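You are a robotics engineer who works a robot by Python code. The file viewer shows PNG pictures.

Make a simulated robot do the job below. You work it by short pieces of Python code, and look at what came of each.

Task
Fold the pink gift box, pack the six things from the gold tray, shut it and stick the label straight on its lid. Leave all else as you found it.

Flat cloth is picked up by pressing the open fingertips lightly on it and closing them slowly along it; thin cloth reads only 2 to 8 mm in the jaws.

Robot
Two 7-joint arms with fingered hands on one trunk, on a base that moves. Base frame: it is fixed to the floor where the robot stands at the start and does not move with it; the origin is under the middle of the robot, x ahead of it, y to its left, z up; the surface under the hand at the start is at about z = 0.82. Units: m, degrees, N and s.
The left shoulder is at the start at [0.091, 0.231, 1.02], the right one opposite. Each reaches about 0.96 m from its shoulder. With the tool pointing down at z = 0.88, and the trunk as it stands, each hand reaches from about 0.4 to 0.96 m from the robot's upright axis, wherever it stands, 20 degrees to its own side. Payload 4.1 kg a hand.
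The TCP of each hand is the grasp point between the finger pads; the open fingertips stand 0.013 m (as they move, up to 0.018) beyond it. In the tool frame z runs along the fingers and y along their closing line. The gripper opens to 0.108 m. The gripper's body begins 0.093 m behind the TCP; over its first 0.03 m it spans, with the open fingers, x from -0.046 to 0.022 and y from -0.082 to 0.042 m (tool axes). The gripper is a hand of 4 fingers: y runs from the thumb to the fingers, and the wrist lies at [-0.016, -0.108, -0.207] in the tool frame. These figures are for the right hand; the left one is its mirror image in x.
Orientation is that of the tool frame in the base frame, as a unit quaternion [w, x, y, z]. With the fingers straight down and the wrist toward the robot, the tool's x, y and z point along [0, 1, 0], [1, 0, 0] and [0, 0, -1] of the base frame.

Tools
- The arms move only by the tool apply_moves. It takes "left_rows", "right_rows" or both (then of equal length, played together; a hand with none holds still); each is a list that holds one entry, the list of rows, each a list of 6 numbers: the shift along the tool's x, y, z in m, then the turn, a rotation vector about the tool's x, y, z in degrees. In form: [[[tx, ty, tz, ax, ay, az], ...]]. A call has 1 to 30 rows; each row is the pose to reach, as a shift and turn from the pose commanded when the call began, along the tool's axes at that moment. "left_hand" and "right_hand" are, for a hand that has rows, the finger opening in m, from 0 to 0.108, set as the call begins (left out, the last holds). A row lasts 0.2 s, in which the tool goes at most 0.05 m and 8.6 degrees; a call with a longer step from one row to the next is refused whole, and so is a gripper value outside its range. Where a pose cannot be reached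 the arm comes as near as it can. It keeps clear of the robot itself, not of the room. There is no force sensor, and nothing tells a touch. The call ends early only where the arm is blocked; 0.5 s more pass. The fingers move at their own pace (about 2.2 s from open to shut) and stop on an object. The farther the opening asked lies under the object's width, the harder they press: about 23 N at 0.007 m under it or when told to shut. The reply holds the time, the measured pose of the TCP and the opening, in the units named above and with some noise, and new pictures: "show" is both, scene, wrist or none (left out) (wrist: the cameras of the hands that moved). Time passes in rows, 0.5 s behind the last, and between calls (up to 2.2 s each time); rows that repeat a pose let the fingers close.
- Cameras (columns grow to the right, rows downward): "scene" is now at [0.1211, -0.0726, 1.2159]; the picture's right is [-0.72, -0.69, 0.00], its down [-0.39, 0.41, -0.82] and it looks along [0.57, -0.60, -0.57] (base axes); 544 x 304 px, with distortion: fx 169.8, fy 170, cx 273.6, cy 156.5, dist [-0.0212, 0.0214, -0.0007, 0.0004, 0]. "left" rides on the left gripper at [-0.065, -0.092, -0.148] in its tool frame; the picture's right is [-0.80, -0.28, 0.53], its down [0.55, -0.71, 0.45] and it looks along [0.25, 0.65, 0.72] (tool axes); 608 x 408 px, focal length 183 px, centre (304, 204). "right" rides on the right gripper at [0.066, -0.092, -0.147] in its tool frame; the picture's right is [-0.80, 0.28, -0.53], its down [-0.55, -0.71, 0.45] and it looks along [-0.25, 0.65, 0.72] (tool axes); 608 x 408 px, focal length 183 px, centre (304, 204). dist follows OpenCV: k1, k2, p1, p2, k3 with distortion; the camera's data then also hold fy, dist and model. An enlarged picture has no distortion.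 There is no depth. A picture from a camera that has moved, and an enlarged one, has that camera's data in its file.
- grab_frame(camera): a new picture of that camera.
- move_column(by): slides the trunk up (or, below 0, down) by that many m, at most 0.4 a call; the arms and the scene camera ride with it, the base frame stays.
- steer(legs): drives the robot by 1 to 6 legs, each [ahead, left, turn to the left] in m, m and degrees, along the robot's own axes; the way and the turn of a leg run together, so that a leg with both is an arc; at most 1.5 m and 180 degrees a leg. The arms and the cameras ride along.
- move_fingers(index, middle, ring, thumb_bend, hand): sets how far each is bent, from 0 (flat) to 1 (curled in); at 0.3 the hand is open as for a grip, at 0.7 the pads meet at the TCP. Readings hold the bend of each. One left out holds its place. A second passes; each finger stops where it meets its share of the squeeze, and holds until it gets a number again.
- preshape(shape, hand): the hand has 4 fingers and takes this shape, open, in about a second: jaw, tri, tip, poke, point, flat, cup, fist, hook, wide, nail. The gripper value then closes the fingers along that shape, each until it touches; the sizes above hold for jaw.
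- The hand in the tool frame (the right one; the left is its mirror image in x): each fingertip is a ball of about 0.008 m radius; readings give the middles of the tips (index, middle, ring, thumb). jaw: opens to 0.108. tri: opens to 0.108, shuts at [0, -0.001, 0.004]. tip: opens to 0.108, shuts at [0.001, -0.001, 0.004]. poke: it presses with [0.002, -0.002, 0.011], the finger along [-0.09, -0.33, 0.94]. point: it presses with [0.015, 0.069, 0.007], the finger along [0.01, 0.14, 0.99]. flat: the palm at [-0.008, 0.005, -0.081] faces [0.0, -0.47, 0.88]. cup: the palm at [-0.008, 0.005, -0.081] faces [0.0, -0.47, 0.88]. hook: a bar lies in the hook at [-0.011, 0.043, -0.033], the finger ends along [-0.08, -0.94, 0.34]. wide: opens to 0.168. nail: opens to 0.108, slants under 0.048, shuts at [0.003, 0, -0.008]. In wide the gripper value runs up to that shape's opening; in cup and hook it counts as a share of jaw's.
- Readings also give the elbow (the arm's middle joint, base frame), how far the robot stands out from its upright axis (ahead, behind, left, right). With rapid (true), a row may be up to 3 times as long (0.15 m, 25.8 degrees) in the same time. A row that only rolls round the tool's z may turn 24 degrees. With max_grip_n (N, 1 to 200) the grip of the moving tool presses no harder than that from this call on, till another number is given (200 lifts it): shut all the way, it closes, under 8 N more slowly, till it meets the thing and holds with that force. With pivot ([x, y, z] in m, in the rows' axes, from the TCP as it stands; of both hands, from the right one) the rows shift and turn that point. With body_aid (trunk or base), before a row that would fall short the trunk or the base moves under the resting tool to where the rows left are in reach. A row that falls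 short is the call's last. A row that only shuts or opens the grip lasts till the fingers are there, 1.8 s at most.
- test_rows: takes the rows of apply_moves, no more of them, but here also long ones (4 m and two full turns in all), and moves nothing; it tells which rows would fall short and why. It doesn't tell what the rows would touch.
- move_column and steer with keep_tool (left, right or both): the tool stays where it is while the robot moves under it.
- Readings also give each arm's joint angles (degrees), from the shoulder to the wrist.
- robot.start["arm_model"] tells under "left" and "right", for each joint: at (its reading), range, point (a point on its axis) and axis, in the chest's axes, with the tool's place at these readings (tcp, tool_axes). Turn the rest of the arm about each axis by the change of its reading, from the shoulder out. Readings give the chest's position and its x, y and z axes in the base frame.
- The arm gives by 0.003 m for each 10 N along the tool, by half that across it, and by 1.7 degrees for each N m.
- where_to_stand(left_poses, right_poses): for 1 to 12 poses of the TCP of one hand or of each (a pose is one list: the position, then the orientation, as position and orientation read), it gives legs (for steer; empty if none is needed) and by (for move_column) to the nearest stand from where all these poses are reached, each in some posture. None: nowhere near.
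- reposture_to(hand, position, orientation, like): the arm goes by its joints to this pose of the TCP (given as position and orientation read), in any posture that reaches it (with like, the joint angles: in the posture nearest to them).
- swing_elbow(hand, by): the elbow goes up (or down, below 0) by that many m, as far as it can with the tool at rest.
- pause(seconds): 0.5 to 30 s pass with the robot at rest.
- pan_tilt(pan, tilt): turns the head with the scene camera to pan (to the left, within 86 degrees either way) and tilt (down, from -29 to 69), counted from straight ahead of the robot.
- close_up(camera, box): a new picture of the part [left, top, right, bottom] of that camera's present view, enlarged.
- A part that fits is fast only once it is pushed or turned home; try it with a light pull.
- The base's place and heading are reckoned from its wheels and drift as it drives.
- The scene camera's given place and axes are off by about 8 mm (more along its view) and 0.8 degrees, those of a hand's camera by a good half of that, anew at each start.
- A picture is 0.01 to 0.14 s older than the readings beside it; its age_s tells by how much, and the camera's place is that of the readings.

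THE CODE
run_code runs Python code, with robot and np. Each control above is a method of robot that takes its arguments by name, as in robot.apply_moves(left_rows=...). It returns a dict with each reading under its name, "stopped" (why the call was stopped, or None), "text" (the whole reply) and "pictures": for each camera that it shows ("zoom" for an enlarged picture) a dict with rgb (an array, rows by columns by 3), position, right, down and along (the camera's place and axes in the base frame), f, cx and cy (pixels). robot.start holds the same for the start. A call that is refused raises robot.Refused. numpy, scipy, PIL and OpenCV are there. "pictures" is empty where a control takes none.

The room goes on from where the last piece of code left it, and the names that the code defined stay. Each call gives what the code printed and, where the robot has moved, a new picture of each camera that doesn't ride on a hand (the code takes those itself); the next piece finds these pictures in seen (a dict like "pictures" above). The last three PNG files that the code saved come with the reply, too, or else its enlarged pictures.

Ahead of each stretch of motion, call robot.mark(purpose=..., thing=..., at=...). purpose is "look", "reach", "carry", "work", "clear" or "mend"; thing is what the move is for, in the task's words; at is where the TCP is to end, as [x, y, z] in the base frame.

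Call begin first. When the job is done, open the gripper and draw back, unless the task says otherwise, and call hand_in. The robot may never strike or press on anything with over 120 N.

Request:
begin()

```text
The code runs in /workdir/runs/start0.
clock: 0.0
left_position: [0.6698, -0.0759, 1.018]
left_orientation: [-0.001, 0.706, 0.708, 0.0]
left_grip_width: 0.1077
left_shape: jaw
left_bend: [0.3, 0.3, 0.3, 0.3]
left_fingertips: [[-0.0092, 0.0611, 0.0034], [0.0102, 0.0628, 0.004], [0.0276, 0.0624, 0.0005], [0.0067, -0.0611, 0.0028]]
left_joint angles: [106.7, 29.7, -63.7, 69.6, -108.9, 90.7, -119.1]
left_elbow: [0.4501, 0.2488, 1.1528]
right_position: [0.4442, -0.5094, 0.9881]
right_orientation: [0.0, 0.707, 0.707, 0.0]
right_grip_width: 0.1076
right_shape: jaw
right_bend: [0.3, 0.3, 0.3, 0.3]
right_fingertips: [[0.0085, 0.0616, 0.0042], [-0.01, 0.0618, 0.0041], [-0.0282, 0.0623, -0.0002], [-0.0068, -0.0607, 0.0022]]
right_joint angles: [21.2, 147.0, -46.7, 113.4, -20.6, 30.2, 148.7]
right_elbow: [0.0154, -0.4696, 1.2948]
trunk travel left (down, up): [-0.5, 0.44]
robot x, y, heading: [-0.0003, 0.0012, 0.1]
stands out: [0.752, 0.289, 0.321, 0.637]
chest position: [0.0028, -0.0017, 0.9938]
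chest axes: [[1.0, 0.0, -0.0033], [0.0, 1.0, 0.0019], [0.0033, -0.0019, 1.0]]
head pan, tilt: [-46.3, 34.3]
at 0 s; pictures: scene
```

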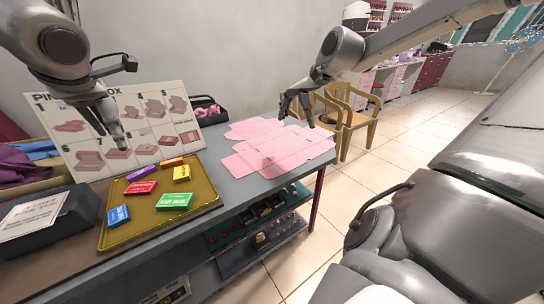

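```python
import json
s=robot.start
print({k:(v if k not in('pictures','text') else None) for k,v in s.items()})
p=s['pictures']['scene']; print({k:v for k,v in p.items() if k!='rgb'})
from PIL import Image
def save(r,name,cam='zoom'):
    Image.fromarray(r['pictures'][cam]['rgb']).save(name)
r=robot.close_up(camera='scene',box=[20,70,220,190]); save(r,'a.png'); print(r['pictures']['zoom']['rgb'].shape)
r=robot.close_up(camera='scene',box=[205,100,350,190]); save(r,'b.png')
r=robot.close_up(camera='scene',box=[0,140,240,270]); save(r,'c.png')
```

```text
{'stopped': None, 'text': None, 'clock': 0.0, 'left_position': [0.6698, -0.0759, 1.018], 'left_orientation': [-0.001, 0.706, 0.708, 0.0], 'left_grip_width': 0.1077, 'left_shape': 'jaw', 'left_bend': [0.3, 0.3, 0.3, 0.3], 'left_fingertips': [[-0.0092, 0.0611, 0.0034], [0.0102, 0.0628, 0.004], [0.0276, 0.0624, 0.0005], [0.0067, -0.0611, 0.0028]], 'left_joint angles': [106.7, 29.7, -63.7, 69.6, -108.9, 90.7, -119.1], 'left_elbow': [0.4501, 0.2488, 1.1528], 'right_position': [0.4442, -0.5094, 0.9881], 'right_orientation': [0.0, 0.707, 0.707, 0.0], 'right_grip_width': 0.1076, 'right_shape': 'jaw', 'right_bend': [0.3, 0.3, 0.3, 0.3], 'right_fingertips': [[0.0085, 0.0616, 0.0042], [-0.01, 0.0618, 0.0041], [-0.0282, 0.0623, -0.0002], [-0.0068, -0.0607, 0.0022]], 'right_joint angles': [21.2, 147.0, -46.7, 113.4, -20.6, 30.2, 148.7], 'right_elbow': [0.0154, -0.4696, 1.2948], 'trunk travel left (down, up)': [-0.5, 0.44], 'robot x, y, heading': [-0.0003, 0.0012, 0.1], 'stands out': [0.752, 0.289, 0.321, 0.637], 'chest position': [0.0028, -0.0017, 0.9938], 'chest axes': [[1.0, 0.0, -0.0033], [0.0, 1.0, 0.0019], [0.0033, -0.0019, 1.0]], 'head pan, tilt': [-46.3, 34.3], 'pictures': None, 'arm_model': {'left': {'at': [106.73, 29.74, -63.67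, 69.58, -108.89, 90.68, -119.14], 'range': [[-66.0, 170.0], [-23.0, 147.0], [-147.0, 147.0], [2.0, 144.0], [-164.0, 164.0], [-115.0, 115.0], [-172.0, 172.0]], 'point': [[0.0667, 0.1676, 0.0002], [0.0875, 0.2329, 0.0269], [0.1947, 0.2473, 0.0654], [0.4468, 0.25, 0.1617], [0.5139, 0.1723, 0.2019], [0.554, -0.0553, 0.2364], [0.5874, -0.0555, 0.1927]], 'axis': [[0.001, -0.9559, -0.2937], [-0.2908, -0.2813, 0.9145], [-0.9337, -0.1252, -0.3355], [0.3533, -0.1699, -0.9199], [-0.3803, 0.8724, -0.3072], [0.6943, 0.4887, 0.5283], [-0.6064, 0.002, 0.7951]], 'slides': [False, False, False, False, False, False, False], 'tcp': [0.6635, -0.0721, 0.0301], 'tool_axes': [[-0.0004, 1.0, -0.0028], [1.0, 0.0004, 0.0058], [0.0058, -0.0028, -1.0]]}, 'right': {'at': [21.22, 146.98, -46.72, 113.37, -20.59, 30.18, 148.71], 'range': [[-66.0, 170.0], [-23.0, 147.0], [-147.0, 147.0], [2.0, 144.0], [-164.0, 164.0], [-115.0, 115.0], [-172.0, 172.0]], 'point': [[0.0667, -0.1638, 0.0008], [0.0746, -0.2369, 0.0024], [0.0477, -0.3008, 0.094], [0.0114, -0.4665, 0.3039], [0.1067, -0.5169, 0.2805], [0.328, -0.52, 0.2053], [0.3613, -0.5201, 0.1615]], 'axis': [[-0.001, -0.9548, 0.2973], [-0.9311, -0.1076, -0.3486], [-0.2343, -0.5562, 0.7974], [0.486, 0.6433, 0.5915], [0.8658, -0.2623, -0.426], [0.4131, 0.8552, 0.3129], [0.6065, -0.002, -0.7951]], 'slides': [False, False, False, False, False, False, False], 'tcp': [0.4374, -0.5043, -0.0011], 'tool_axes': [[0.0003, 1.0, -0.0024], [1.0, -0.0002, 0.0059], [0.0059, -0.0024, -1.0]]}}}
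{'position': array([ 0.1211, -0.0726,  1.2159]), 'right': array([-0.7235, -0.6903,  0.0011]), 'down': array([-0.3914,  0.4089, -0.8244]), 'along': array([ 0.5687, -0.5969, -0.566 ]), 'f': 169.8, 'cx': 273.6, 'cy': 156.5, 'fy': 170.0, 'dist': array([-0.0212,  0.0214, -0.0007,  0.0004,  0.    ]), 'model': 'radial', 'age_s': 0.121}
(307, 544, 3)
at 0 s; pictures: a.png, b.png, c.png
```

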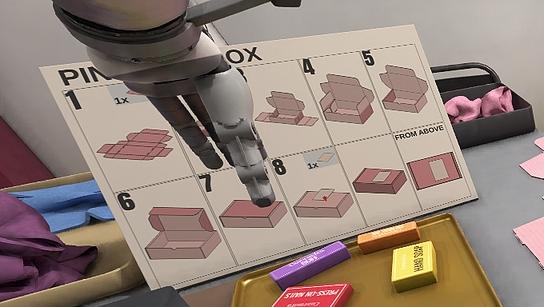

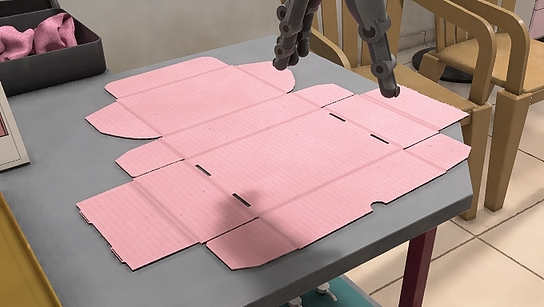

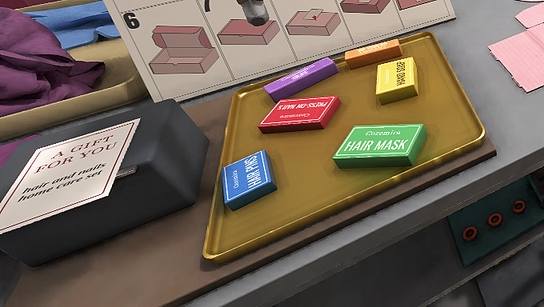

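```python
rl=robot.grab_frame(camera='left'); save(rl,'a.png','left')
rr=robot.grab_frame(camera='right'); save(rr,'b.png','right')
print({k:v for k,v in rl['pictures']['left'].items() if k!='rgb'})
print({k:v for k,v in rr['pictures']['right'].items() if k!='rgb'})
r=robot.close_up(camera='scene',box=[110,85,205,160]); save(r,'c.png')
print({k:v for k,v in r['pictures']['zoom'].items() if k!='rgb'})
```

```text
{'position': array([ 0.5781, -0.1418,  1.1656]), 'right': array([-0.2839, -0.7975, -0.5323]), 'down': array([-0.7062,  0.5495, -0.4466]), 'along': array([ 0.6487,  0.2491, -0.7191]), 'f': 183.1, 'cx': 304.0, 'cy': 204.0, 'age_s': 0.127}
{'position': array([ 0.3515, -0.4431,  1.1349]), 'right': array([ 0.2849, -0.798 ,  0.531 ]), 'down': array([-0.7049, -0.5498, -0.4481]), 'along': array([ 0.6496, -0.2466, -0.7192]), 'f': 183.1, 'cx': 304.0, 'cy': 204.0, 'age_s': 0.118}
{'position': array([ 0.1211, -0.0726,  1.2159]), 'right': array([-0.7235, -0.6903,  0.0011]), 'down': array([-0.3914,  0.4089, -0.8244]), 'along': array([ 0.5687, -0.5969, -0.566 ]), 'f': 693.0, 'cx': 746.9, 'cy': 292.5, 'age_s': 0.121}
at 0 s; pictures: a.png, b.png, c.png
```

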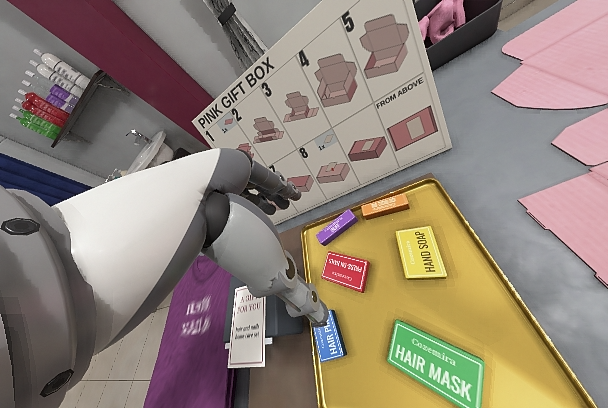

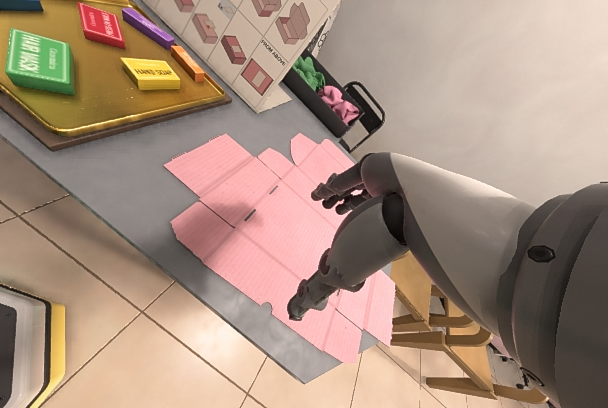

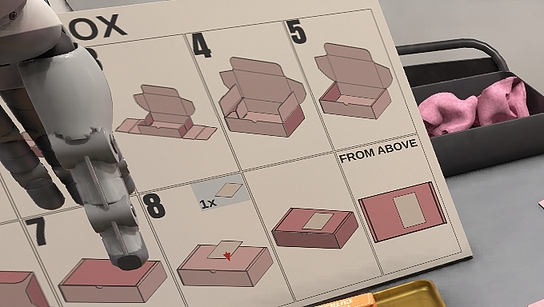

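```python
r=robot.close_up(camera='left',box=[195,70,325,170]); save(r,'a.png'); print(r['pictures']['zoom']['rgb'].shape)
r=robot.close_up(camera='left',box=[300,0,440,115]); save(r,'b.png')
r=robot.close_up(camera='left',box=[300,90,455,200]); save(r,'c.png')
```

```text
(408, 608, 3)
at 0 s; pictures: a.png, b.png, c.png
```

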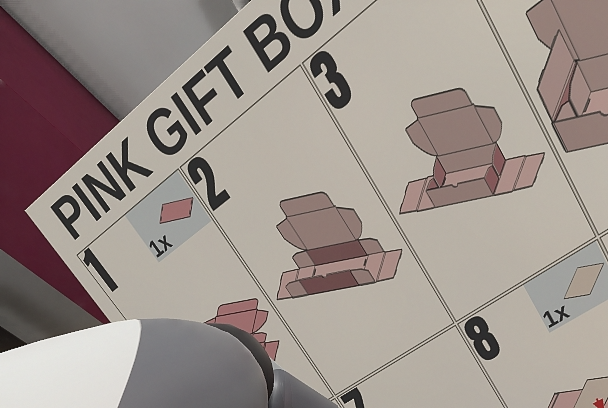

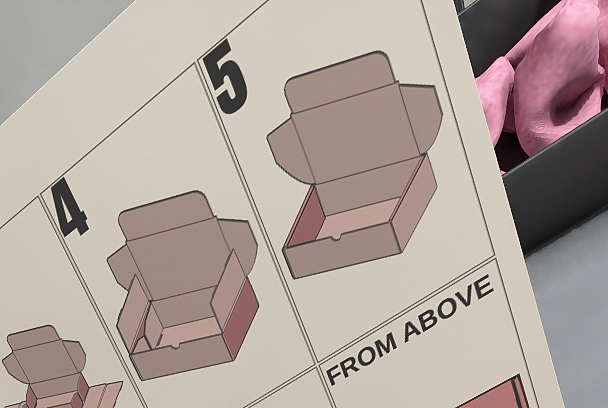

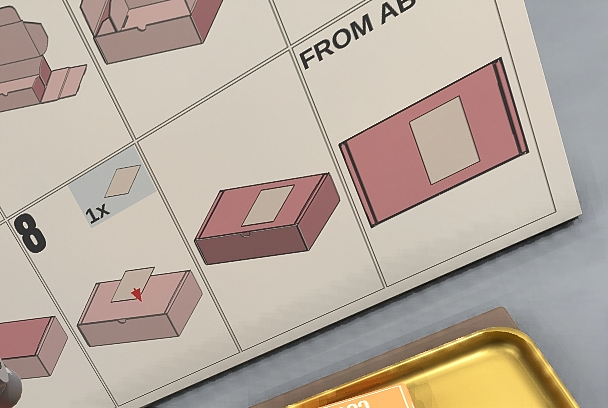

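```python
import cv2
def cam(r,name=None):
    P=r['pictures'] if 'pictures' in r else r
    if name is None: name=list(P.keys())[0]
    return P[name]
def ray(p,u,v):
    f=p['f']; fy=p.get('fy',f)
    x=(u-p['cx'])/f; y=(v-p['cy'])/fy
    if 'dist' in p and p['dist'] is not None:
        K=np.array([[f,0,p['cx']],[0,fy,p['cy']],[0,0,1]])
        x,y=cv2.undistortPoints(np.array([[[u,v]]],float),K,np.array(p['dist'],float)).ravel()
    d=np.array(p['along'])+x*np.array(p['right'])+y*np.array(p['down'])
    return np.array(p['position'],float),d/np.linalg.norm(d)
def onz(p,u,v,z):
    o,d=ray(p,u,v); return o+d*(z-o[2])/d[2]
def proj(p,X):
    X=np.atleast_2d(np.array(X,float))-p['position']
    c=np.stack([X@p['right'],X@p['down'],X@p['along']],1)
    f=p['f']; fy=p.get('fy',f)
    if 'dist' in p and p['dist'] is not None:
        K=np.array([[f,0,p['cx']],[0,fy,p['cy']],[0,0,1]])
        return cv2.projectPoints(c,np.zeros(3),np.zeros(3),K,np.array(p['dist'],float))[0].reshape(-1,2)
    return np.stack([p['cx']+f*c[:,0]/c[:,2],p['cy']+fy*c[:,1]/c[:,2]],1)
def tri(*obs):
    A=np.zeros((3,3));b=np.zeros(3);R=[]
    for p,u,v in obs:
        o,d=ray(p,u,v);M=np.eye(3)-np.outer(d,d);A+=M;b+=M@o;R.append((o,M))
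    X=np.linalg.solve(A,b)
    return X,[round(float(np.linalg.norm(M@(X-o))),4) for o,M in R]
def zoom(c,box,name=None,scale=2):
    r=robot.close_up(camera=c,box=box); p=r['pictures']['zoom']
    if name:
        im=Image.fromarray(p['rgb']); im=im.resize((im.width*scale,im.height*scale),Image.LANCZOS); im.save(name)
    return p
def ortho(p,z,xr,yr,res=0.0005):
    # top view: image up = +x, image left = +y
    xs=np.arange(xr[1],xr[0],-res); ys=np.arange(yr[1],yr[0],-res)
    X,Y=np.meshgrid(xs,ys,indexing='ij')
    P=np.stack([X.ravel(),Y.ravel(),np.full(X.size,z)],1)
    uv=proj(p,P).astype(np.float32).reshape(X.shape+(2,))
    im=cv2.remap(p['rgb'],uv[...,0],uv[...,1],cv2.INTER_CUBIC)
    return im
def grid(im,xr,yr,res=0.0005,step=0.05):
    im=im.copy()
    for x in np.arange(np.ceil(xr[0]/step)*step,xr[1],step):
        r=int(round((xr[1]-x)/res)); cv2.line(im,(0,r),(12,r),(0,0,255),1); cv2.putText(im,'%.2f'%x,(14,r+4),0,0.4,(0,0,255),1)
        for y in np.arange(np.ceil(yr[0]/step)*step,yr[1],step):
            c=int(round((yr[1]-y)/res)); cv2.drawMarker(im,(c,r),(0,0,255),0,5,1)
    for y in np.arange(np.ceil(yr[0]/step)*step,yr[1],step):
        c=int(round((yr[1]-y)/res)); cv2.putText(im,'%.2f'%y,(c-18,12),0,0.4,(0,0,255),1)
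    return im
np.set_printoptions(precision=4,suppress=True,linewidth=160)
zs=zoom('scene',[210,105,345,185],'a.png')
zr=zoom('right',[150,120,410,370],'b.png')
xr=(0.2,0.8);yr=(-0.8,-0.2)
Image.fromarray(grid(ortho(zs,0.822,xr,yr),xr,yr)).save('c.png')
```

```text
at 0 s; pictures: a.png, b.png, c.png
```

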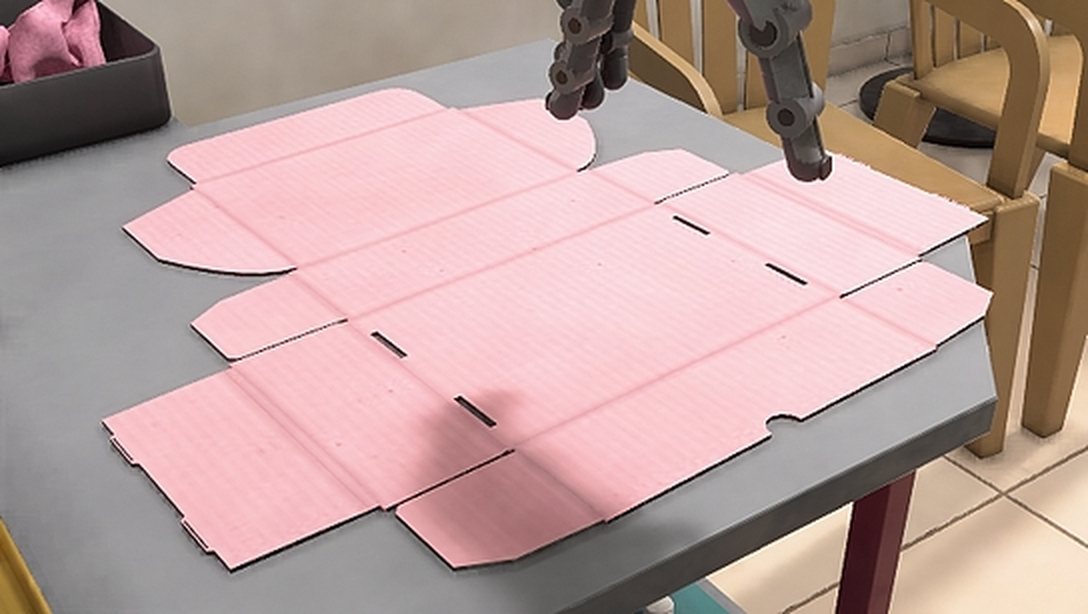

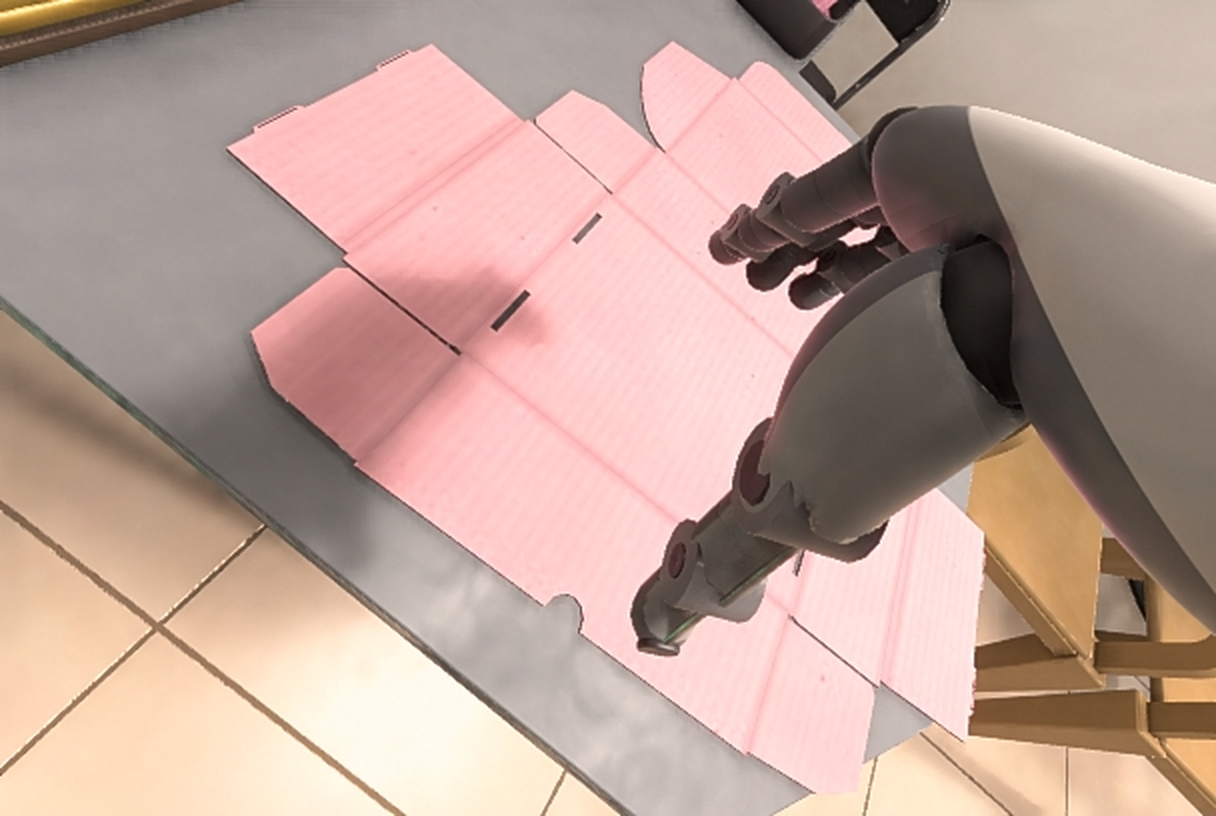

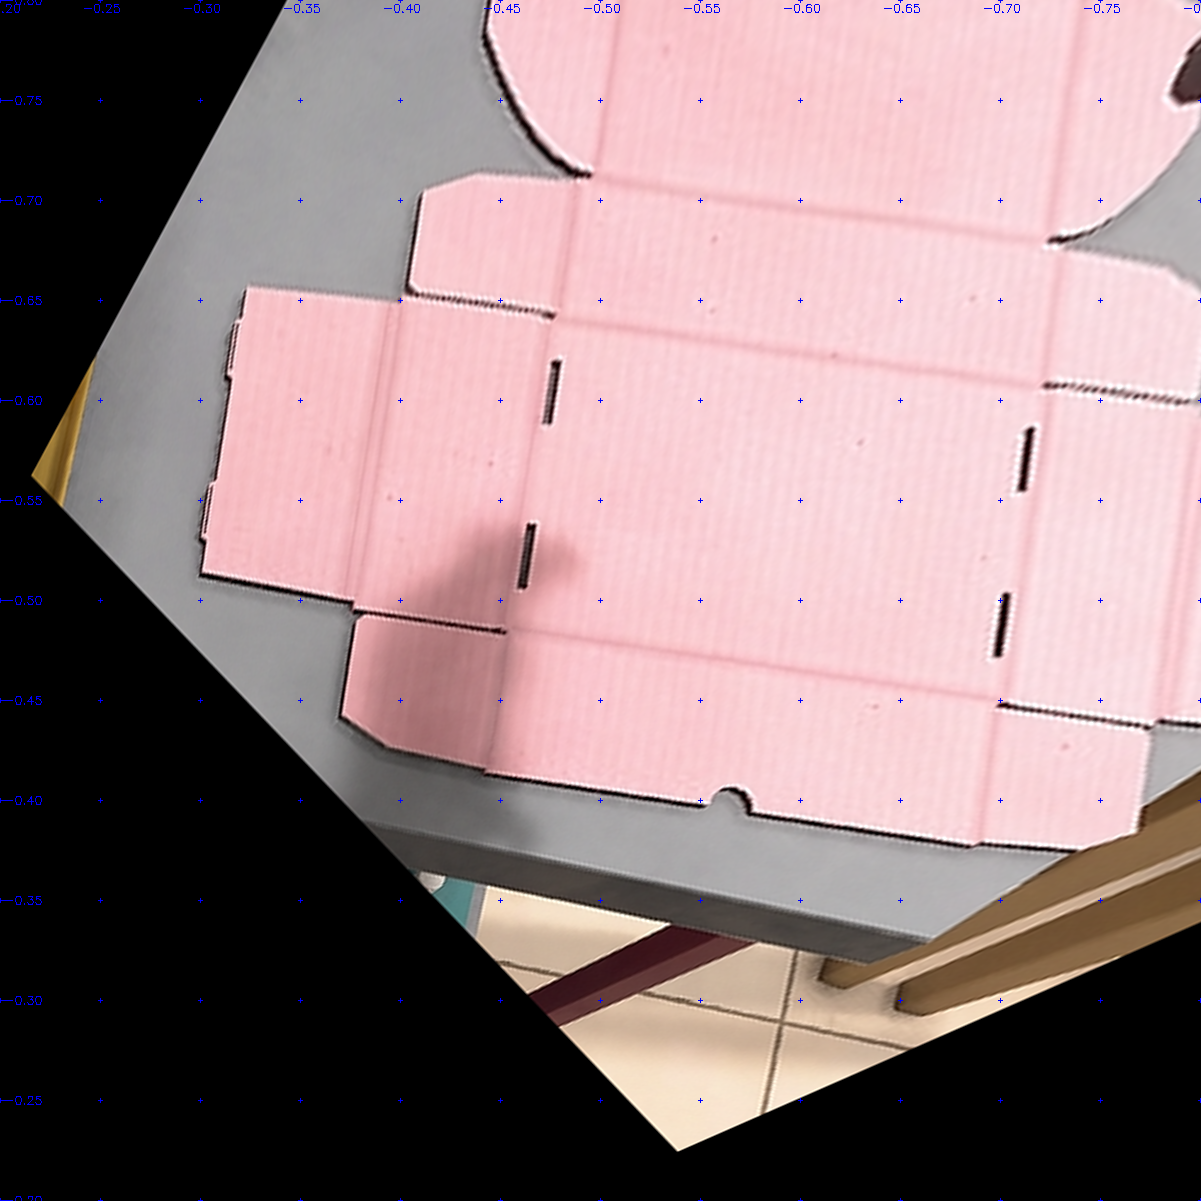

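```python
pairs={'Lin front':((232,568),(227,149)),'Lin back':((103,420),(432,44)),'slotF f':((494,425),(495,330)),'slotF b':((458,398),(527,292)),'slotB f':((405,357),(575,241)),'slotB b':((375,333),(599,215)),
'FL corner':((513,451),(461,353)),'BL corner':((346,320),(612,193)),'FR corner':((841,296),(790,615)),'front L':((608,521),(357,465)),'front R':((936,349),(748,753)),'Rin front':((988,219),(966,740)),'lidflapL':((123,228),(673,42))}
for k,(a,b) in pairs.items():
    X,e=tri((zs,a[0]/2-.25,a[1]/2-.25),(zr,b[0]/2-.25,b[1]/2-.25)); print(k,X,e)
xr=(0.25,1.0);yr=(-0.95,-0.2)
Image.fromarray(grid(ortho(zs,0.822,xr,yr,0.000625),xr,yr,0.000625)).save('a.png')
Image.fromarray(grid(ortho(zr,0.822,xr,yr,0.000625),xr,yr,0.000625)).save('b.png')
xr=(0.0,1.4);yr=(-1.0,0.6)
Image.fromarray(grid(ortho(s['pictures']['scene'],0.822,xr,yr,0.00125),xr,yr,0.00125,0.1)).save('c.png')
```

```text
Lin front [ 0.5198 -0.3008  0.8236] [0.0055, 0.0055]
Lin back [ 0.6631 -0.3236  0.8249] [0.0067, 0.0067]
slotF f [ 0.5102 -0.4589  0.8244] [0.0054, 0.0054]
slotF b [ 0.5406 -0.4623  0.8259] [0.0058, 0.0058]
slotB f [ 0.5911 -0.4705  0.8264] [0.0063, 0.0063]
slotB b [ 0.6205 -0.4748  0.8277] [0.006, 0.006]
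FL corner [ 0.4892 -0.4508  0.8228] [0.0056, 0.0056]
BL corner [ 0.646  -0.4747  0.8261] [0.0061, 0.0061]
FR corner [ 0.451  -0.6926  0.8241] [0.0065, 0.0065]
front L [ 0.4186 -0.4407  0.8229] [0.0058, 0.0058]
front R [ 0.3823 -0.6846  0.8192] [0.0059, 0.0059]
Rin front [ 0.4377 -0.8547  0.8183] [0.0067, 0.0067]
lidflapL [ 0.8437 -0.4514  0.8271] [0.0076, 0.0076]
at 0 s; pictures: a.png, b.png, c.png
```

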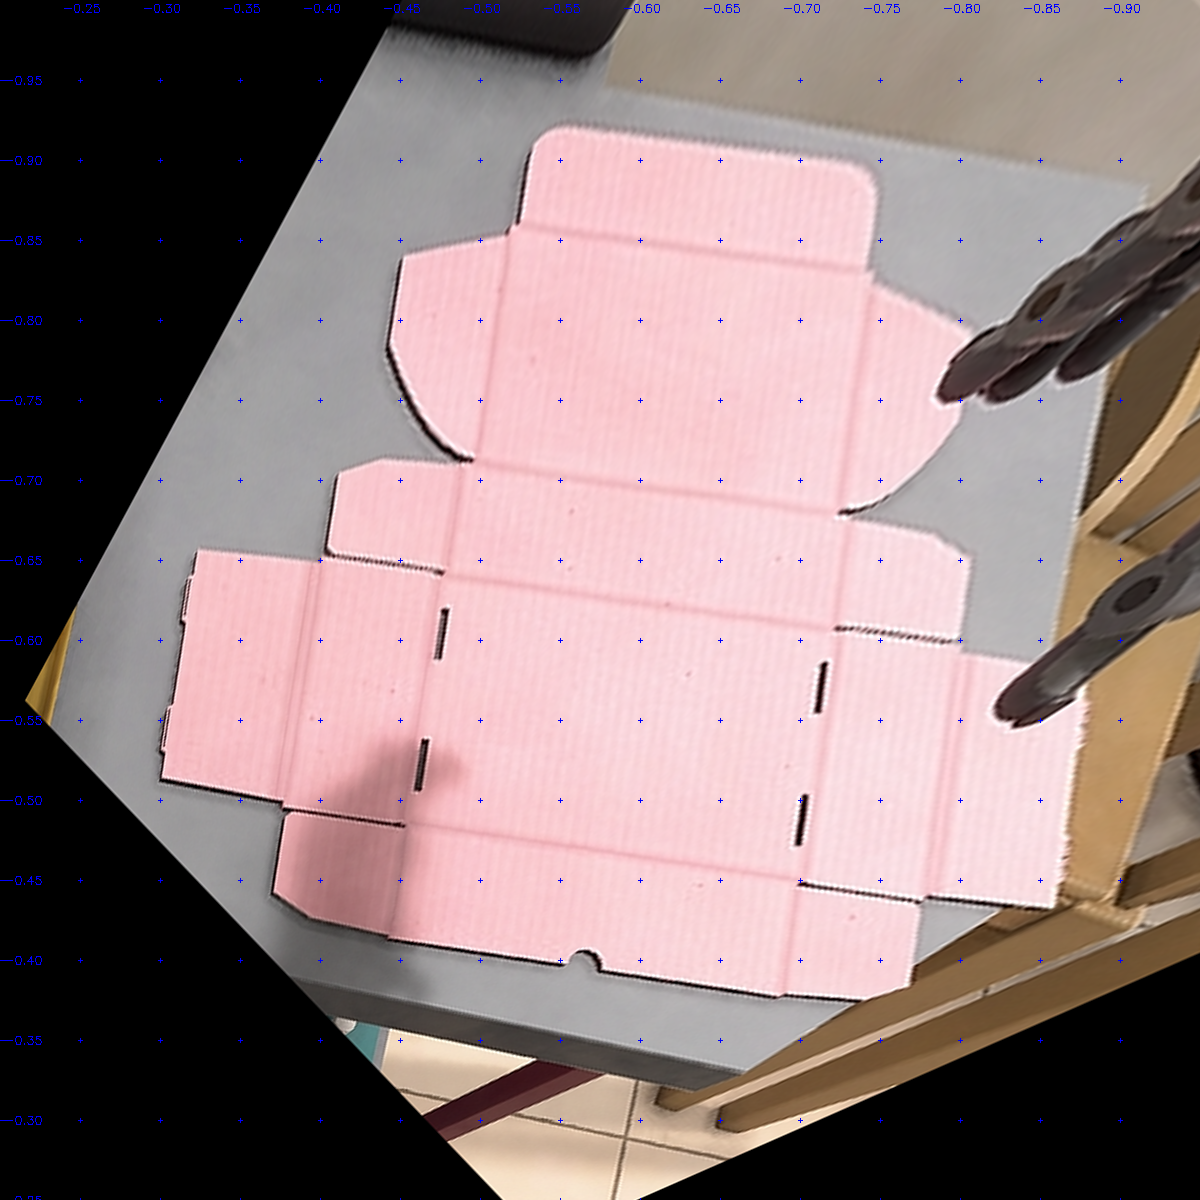

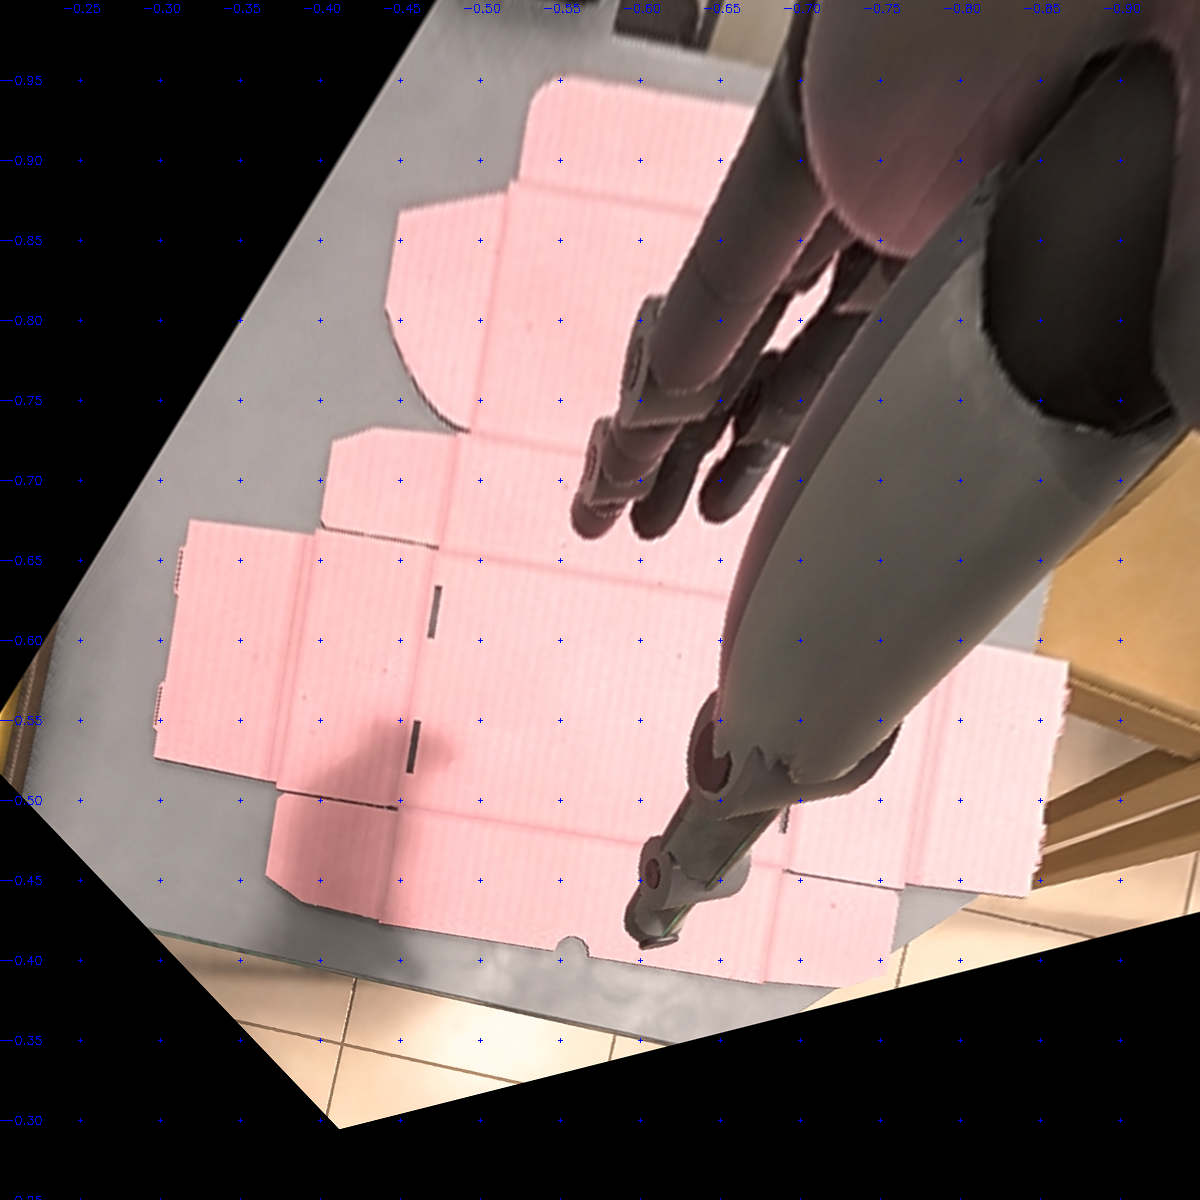

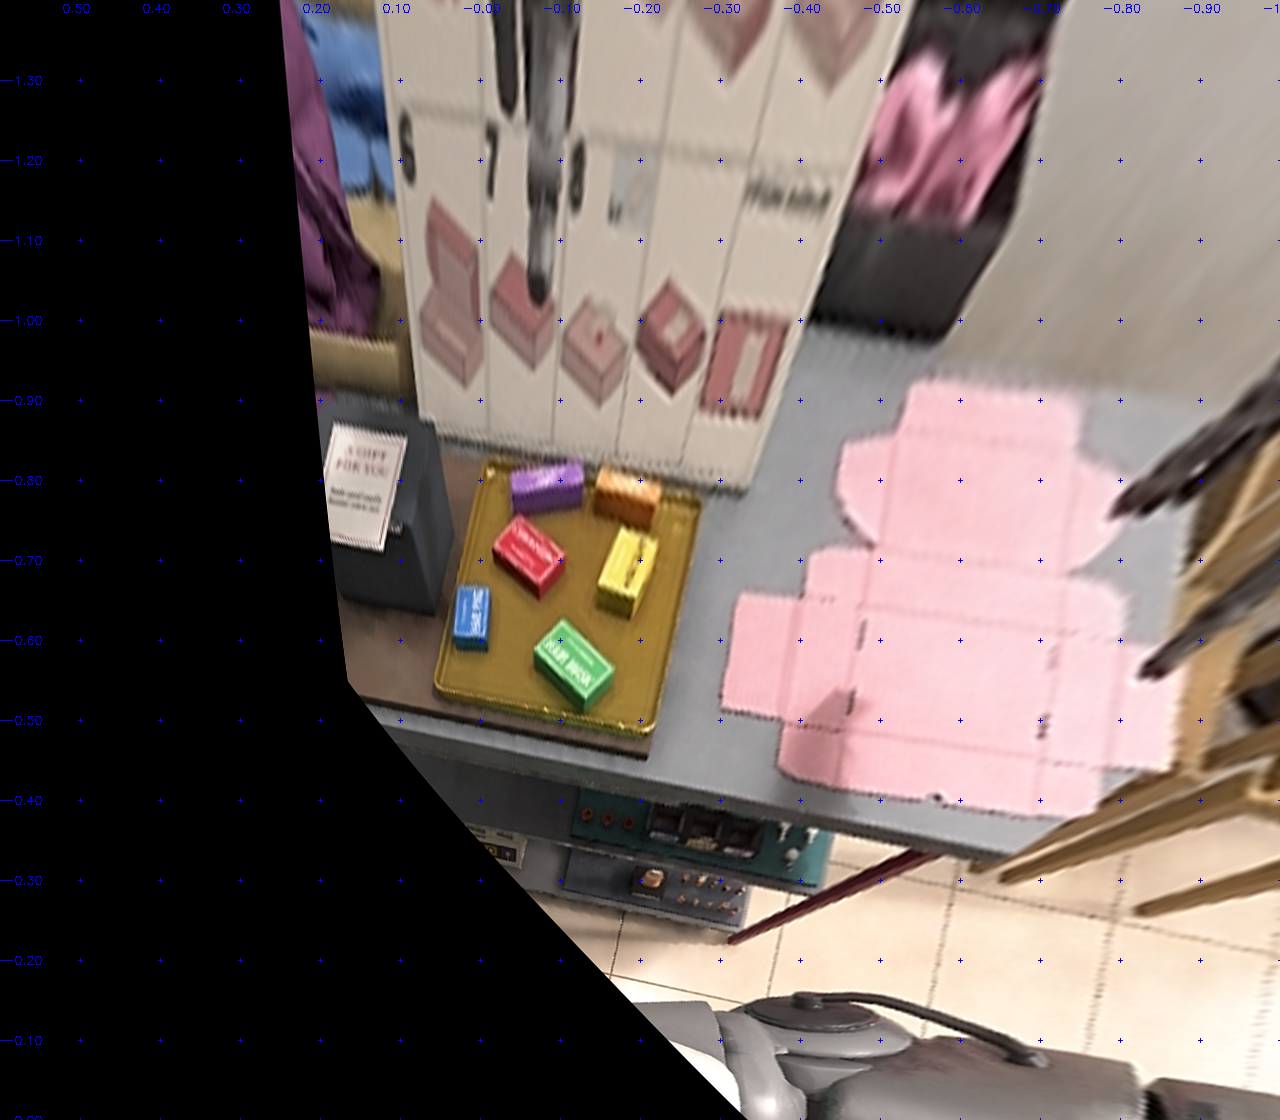

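```python
zl1=zoom('left',[190,270,350,390],'a.png')
z2=zoom('scene',[60,125,150,185],'b.png')
z3=zoom('right',[270,265,370,335],'c.png')
```

```text
at 0 s; pictures: a.png, b.png, c.png
```

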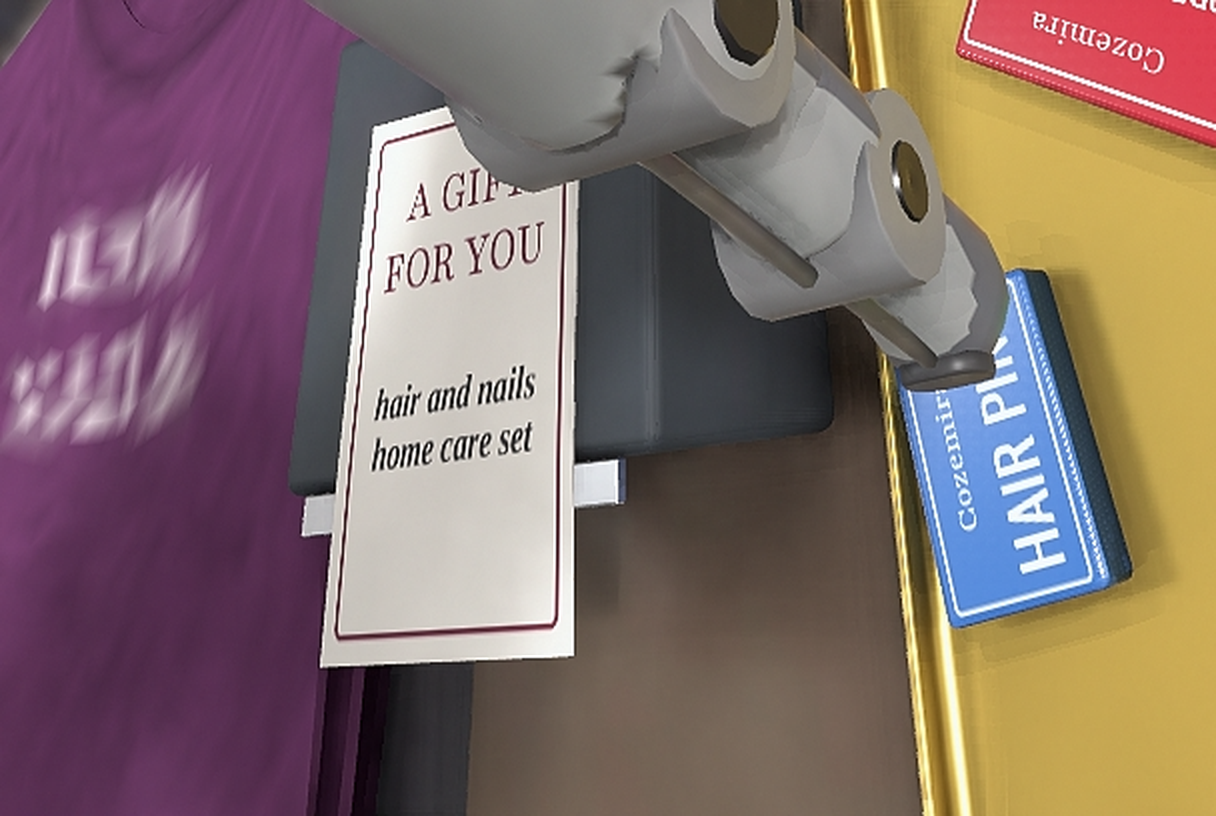

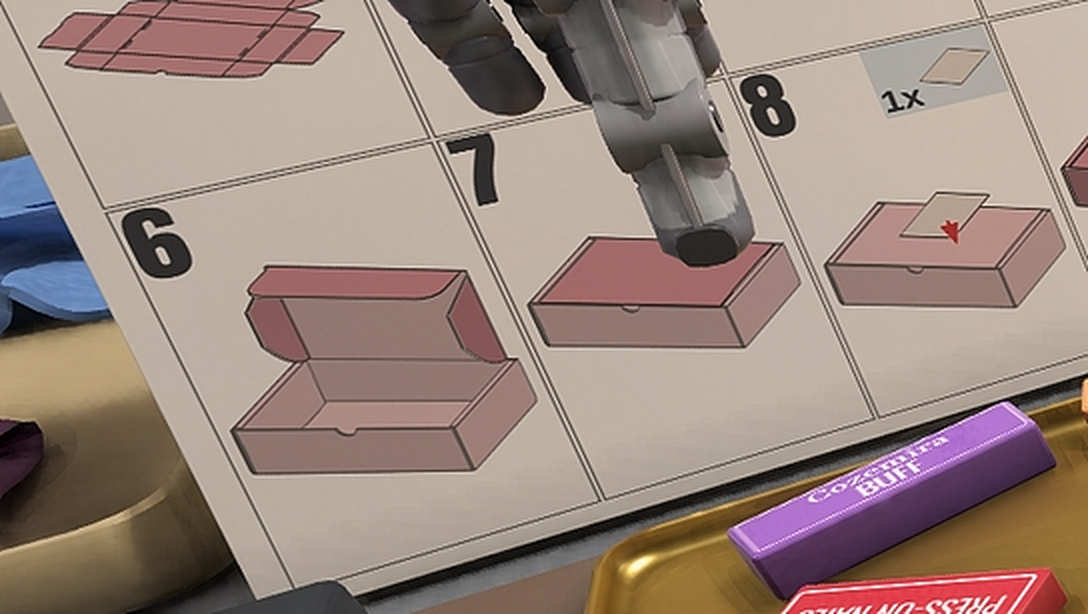

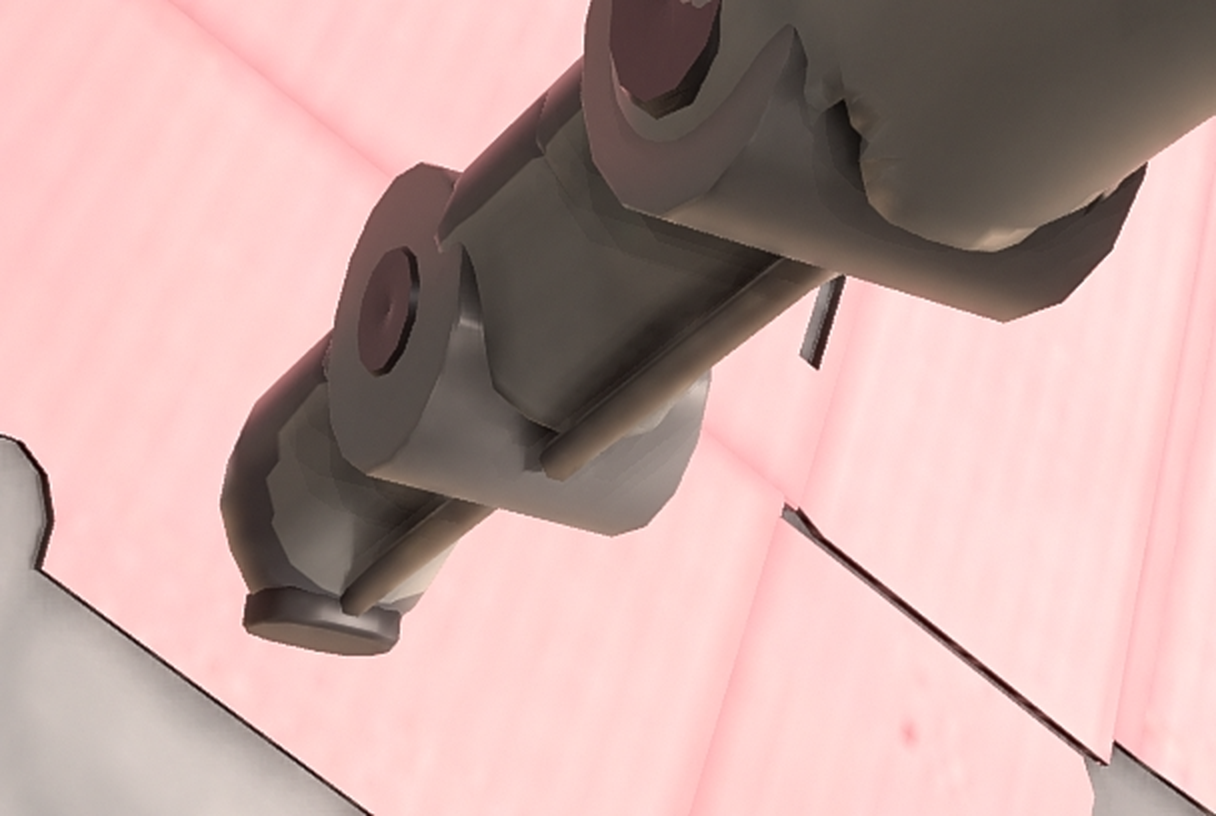

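```python
z1=zoom('scene',[215,145,305,190],'a.png')
z2=zoom('scene',[0,175,110,262],'b.png')
z3=zoom('right',[290,165,390,235],'c.png')
```

```text
at 0 s; pictures: a.png, b.png, c.png
```

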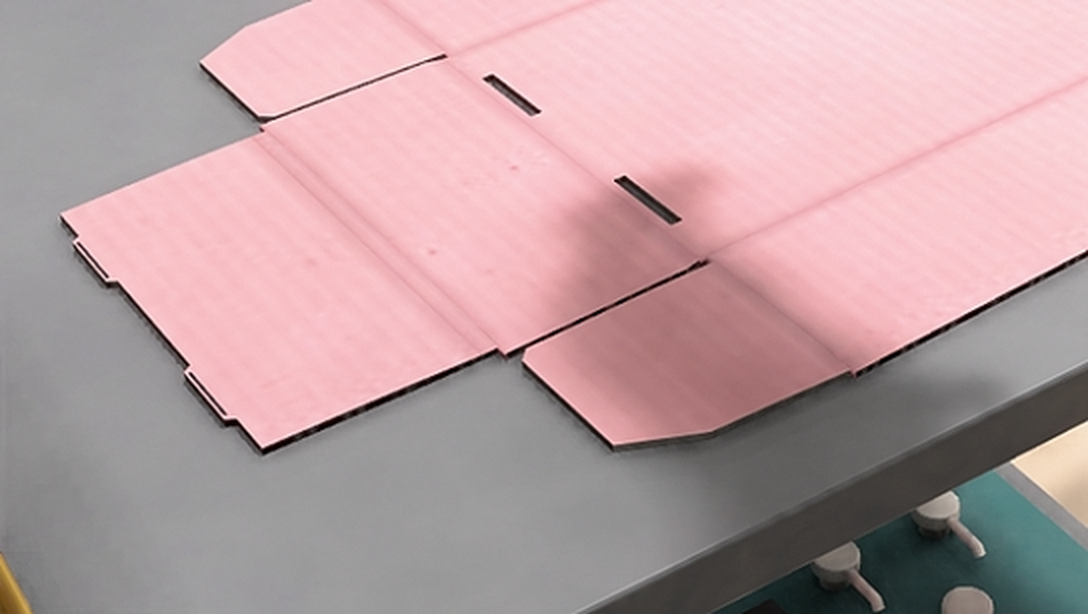

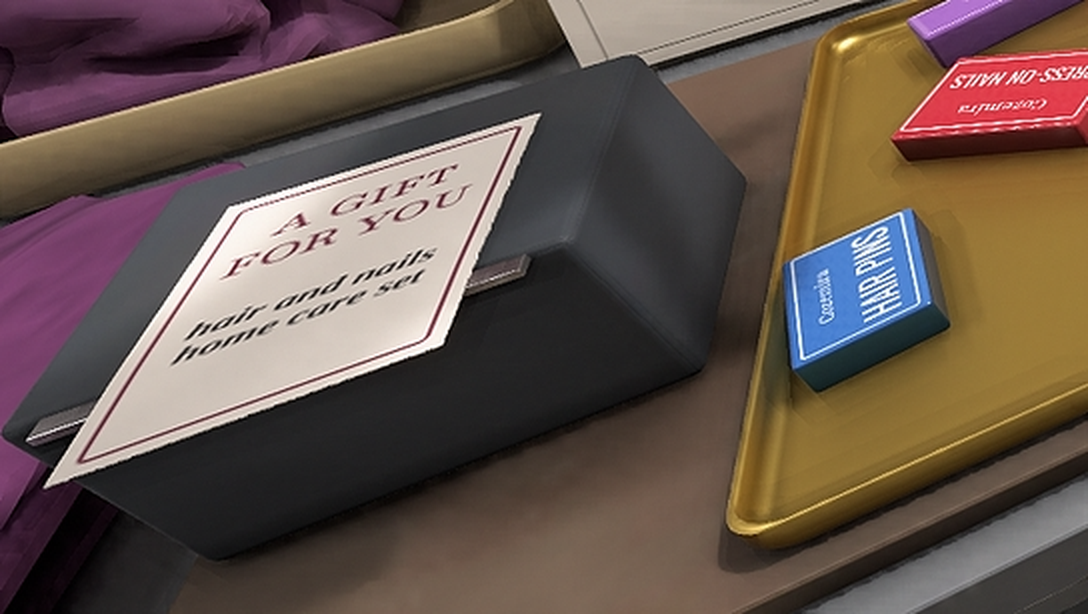

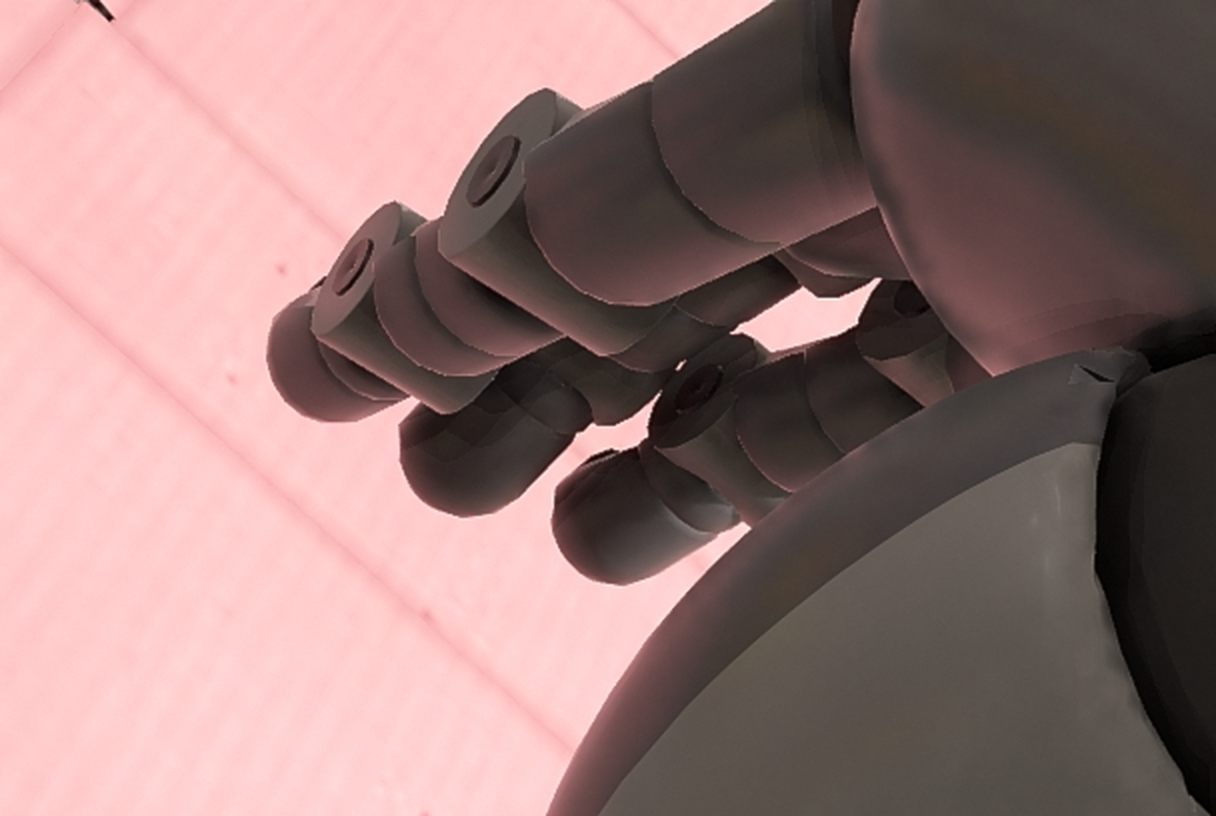

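```python
T0l=zoom('left',[295,185,495,319],'a.png')
T0l2=zoom('left',[295,275,495,408],'b.png')
T0s=zoom('scene',[100,150,215,230],'c.png')
print(onz(cam(rr,'right'),65,310,0.1),onz(cam(rr,'right'),65,385,0.1), onz(s['pictures']['scene'],343,162,0),onz(s['pictures']['scene'],311,232,0))
print([m for m in dir(robot) if not m.startswith('_')])
```

```text
[ 0.2708 -0.148   0.1   ] [ 0.1177 -0.3028  0.1   ] [ 0.6537 -1.851   0.    ] [ 0.4259 -0.8111  0.    ]
['Refused', 'start']
at 0 s; pictures: a.png, b.png, c.png
```

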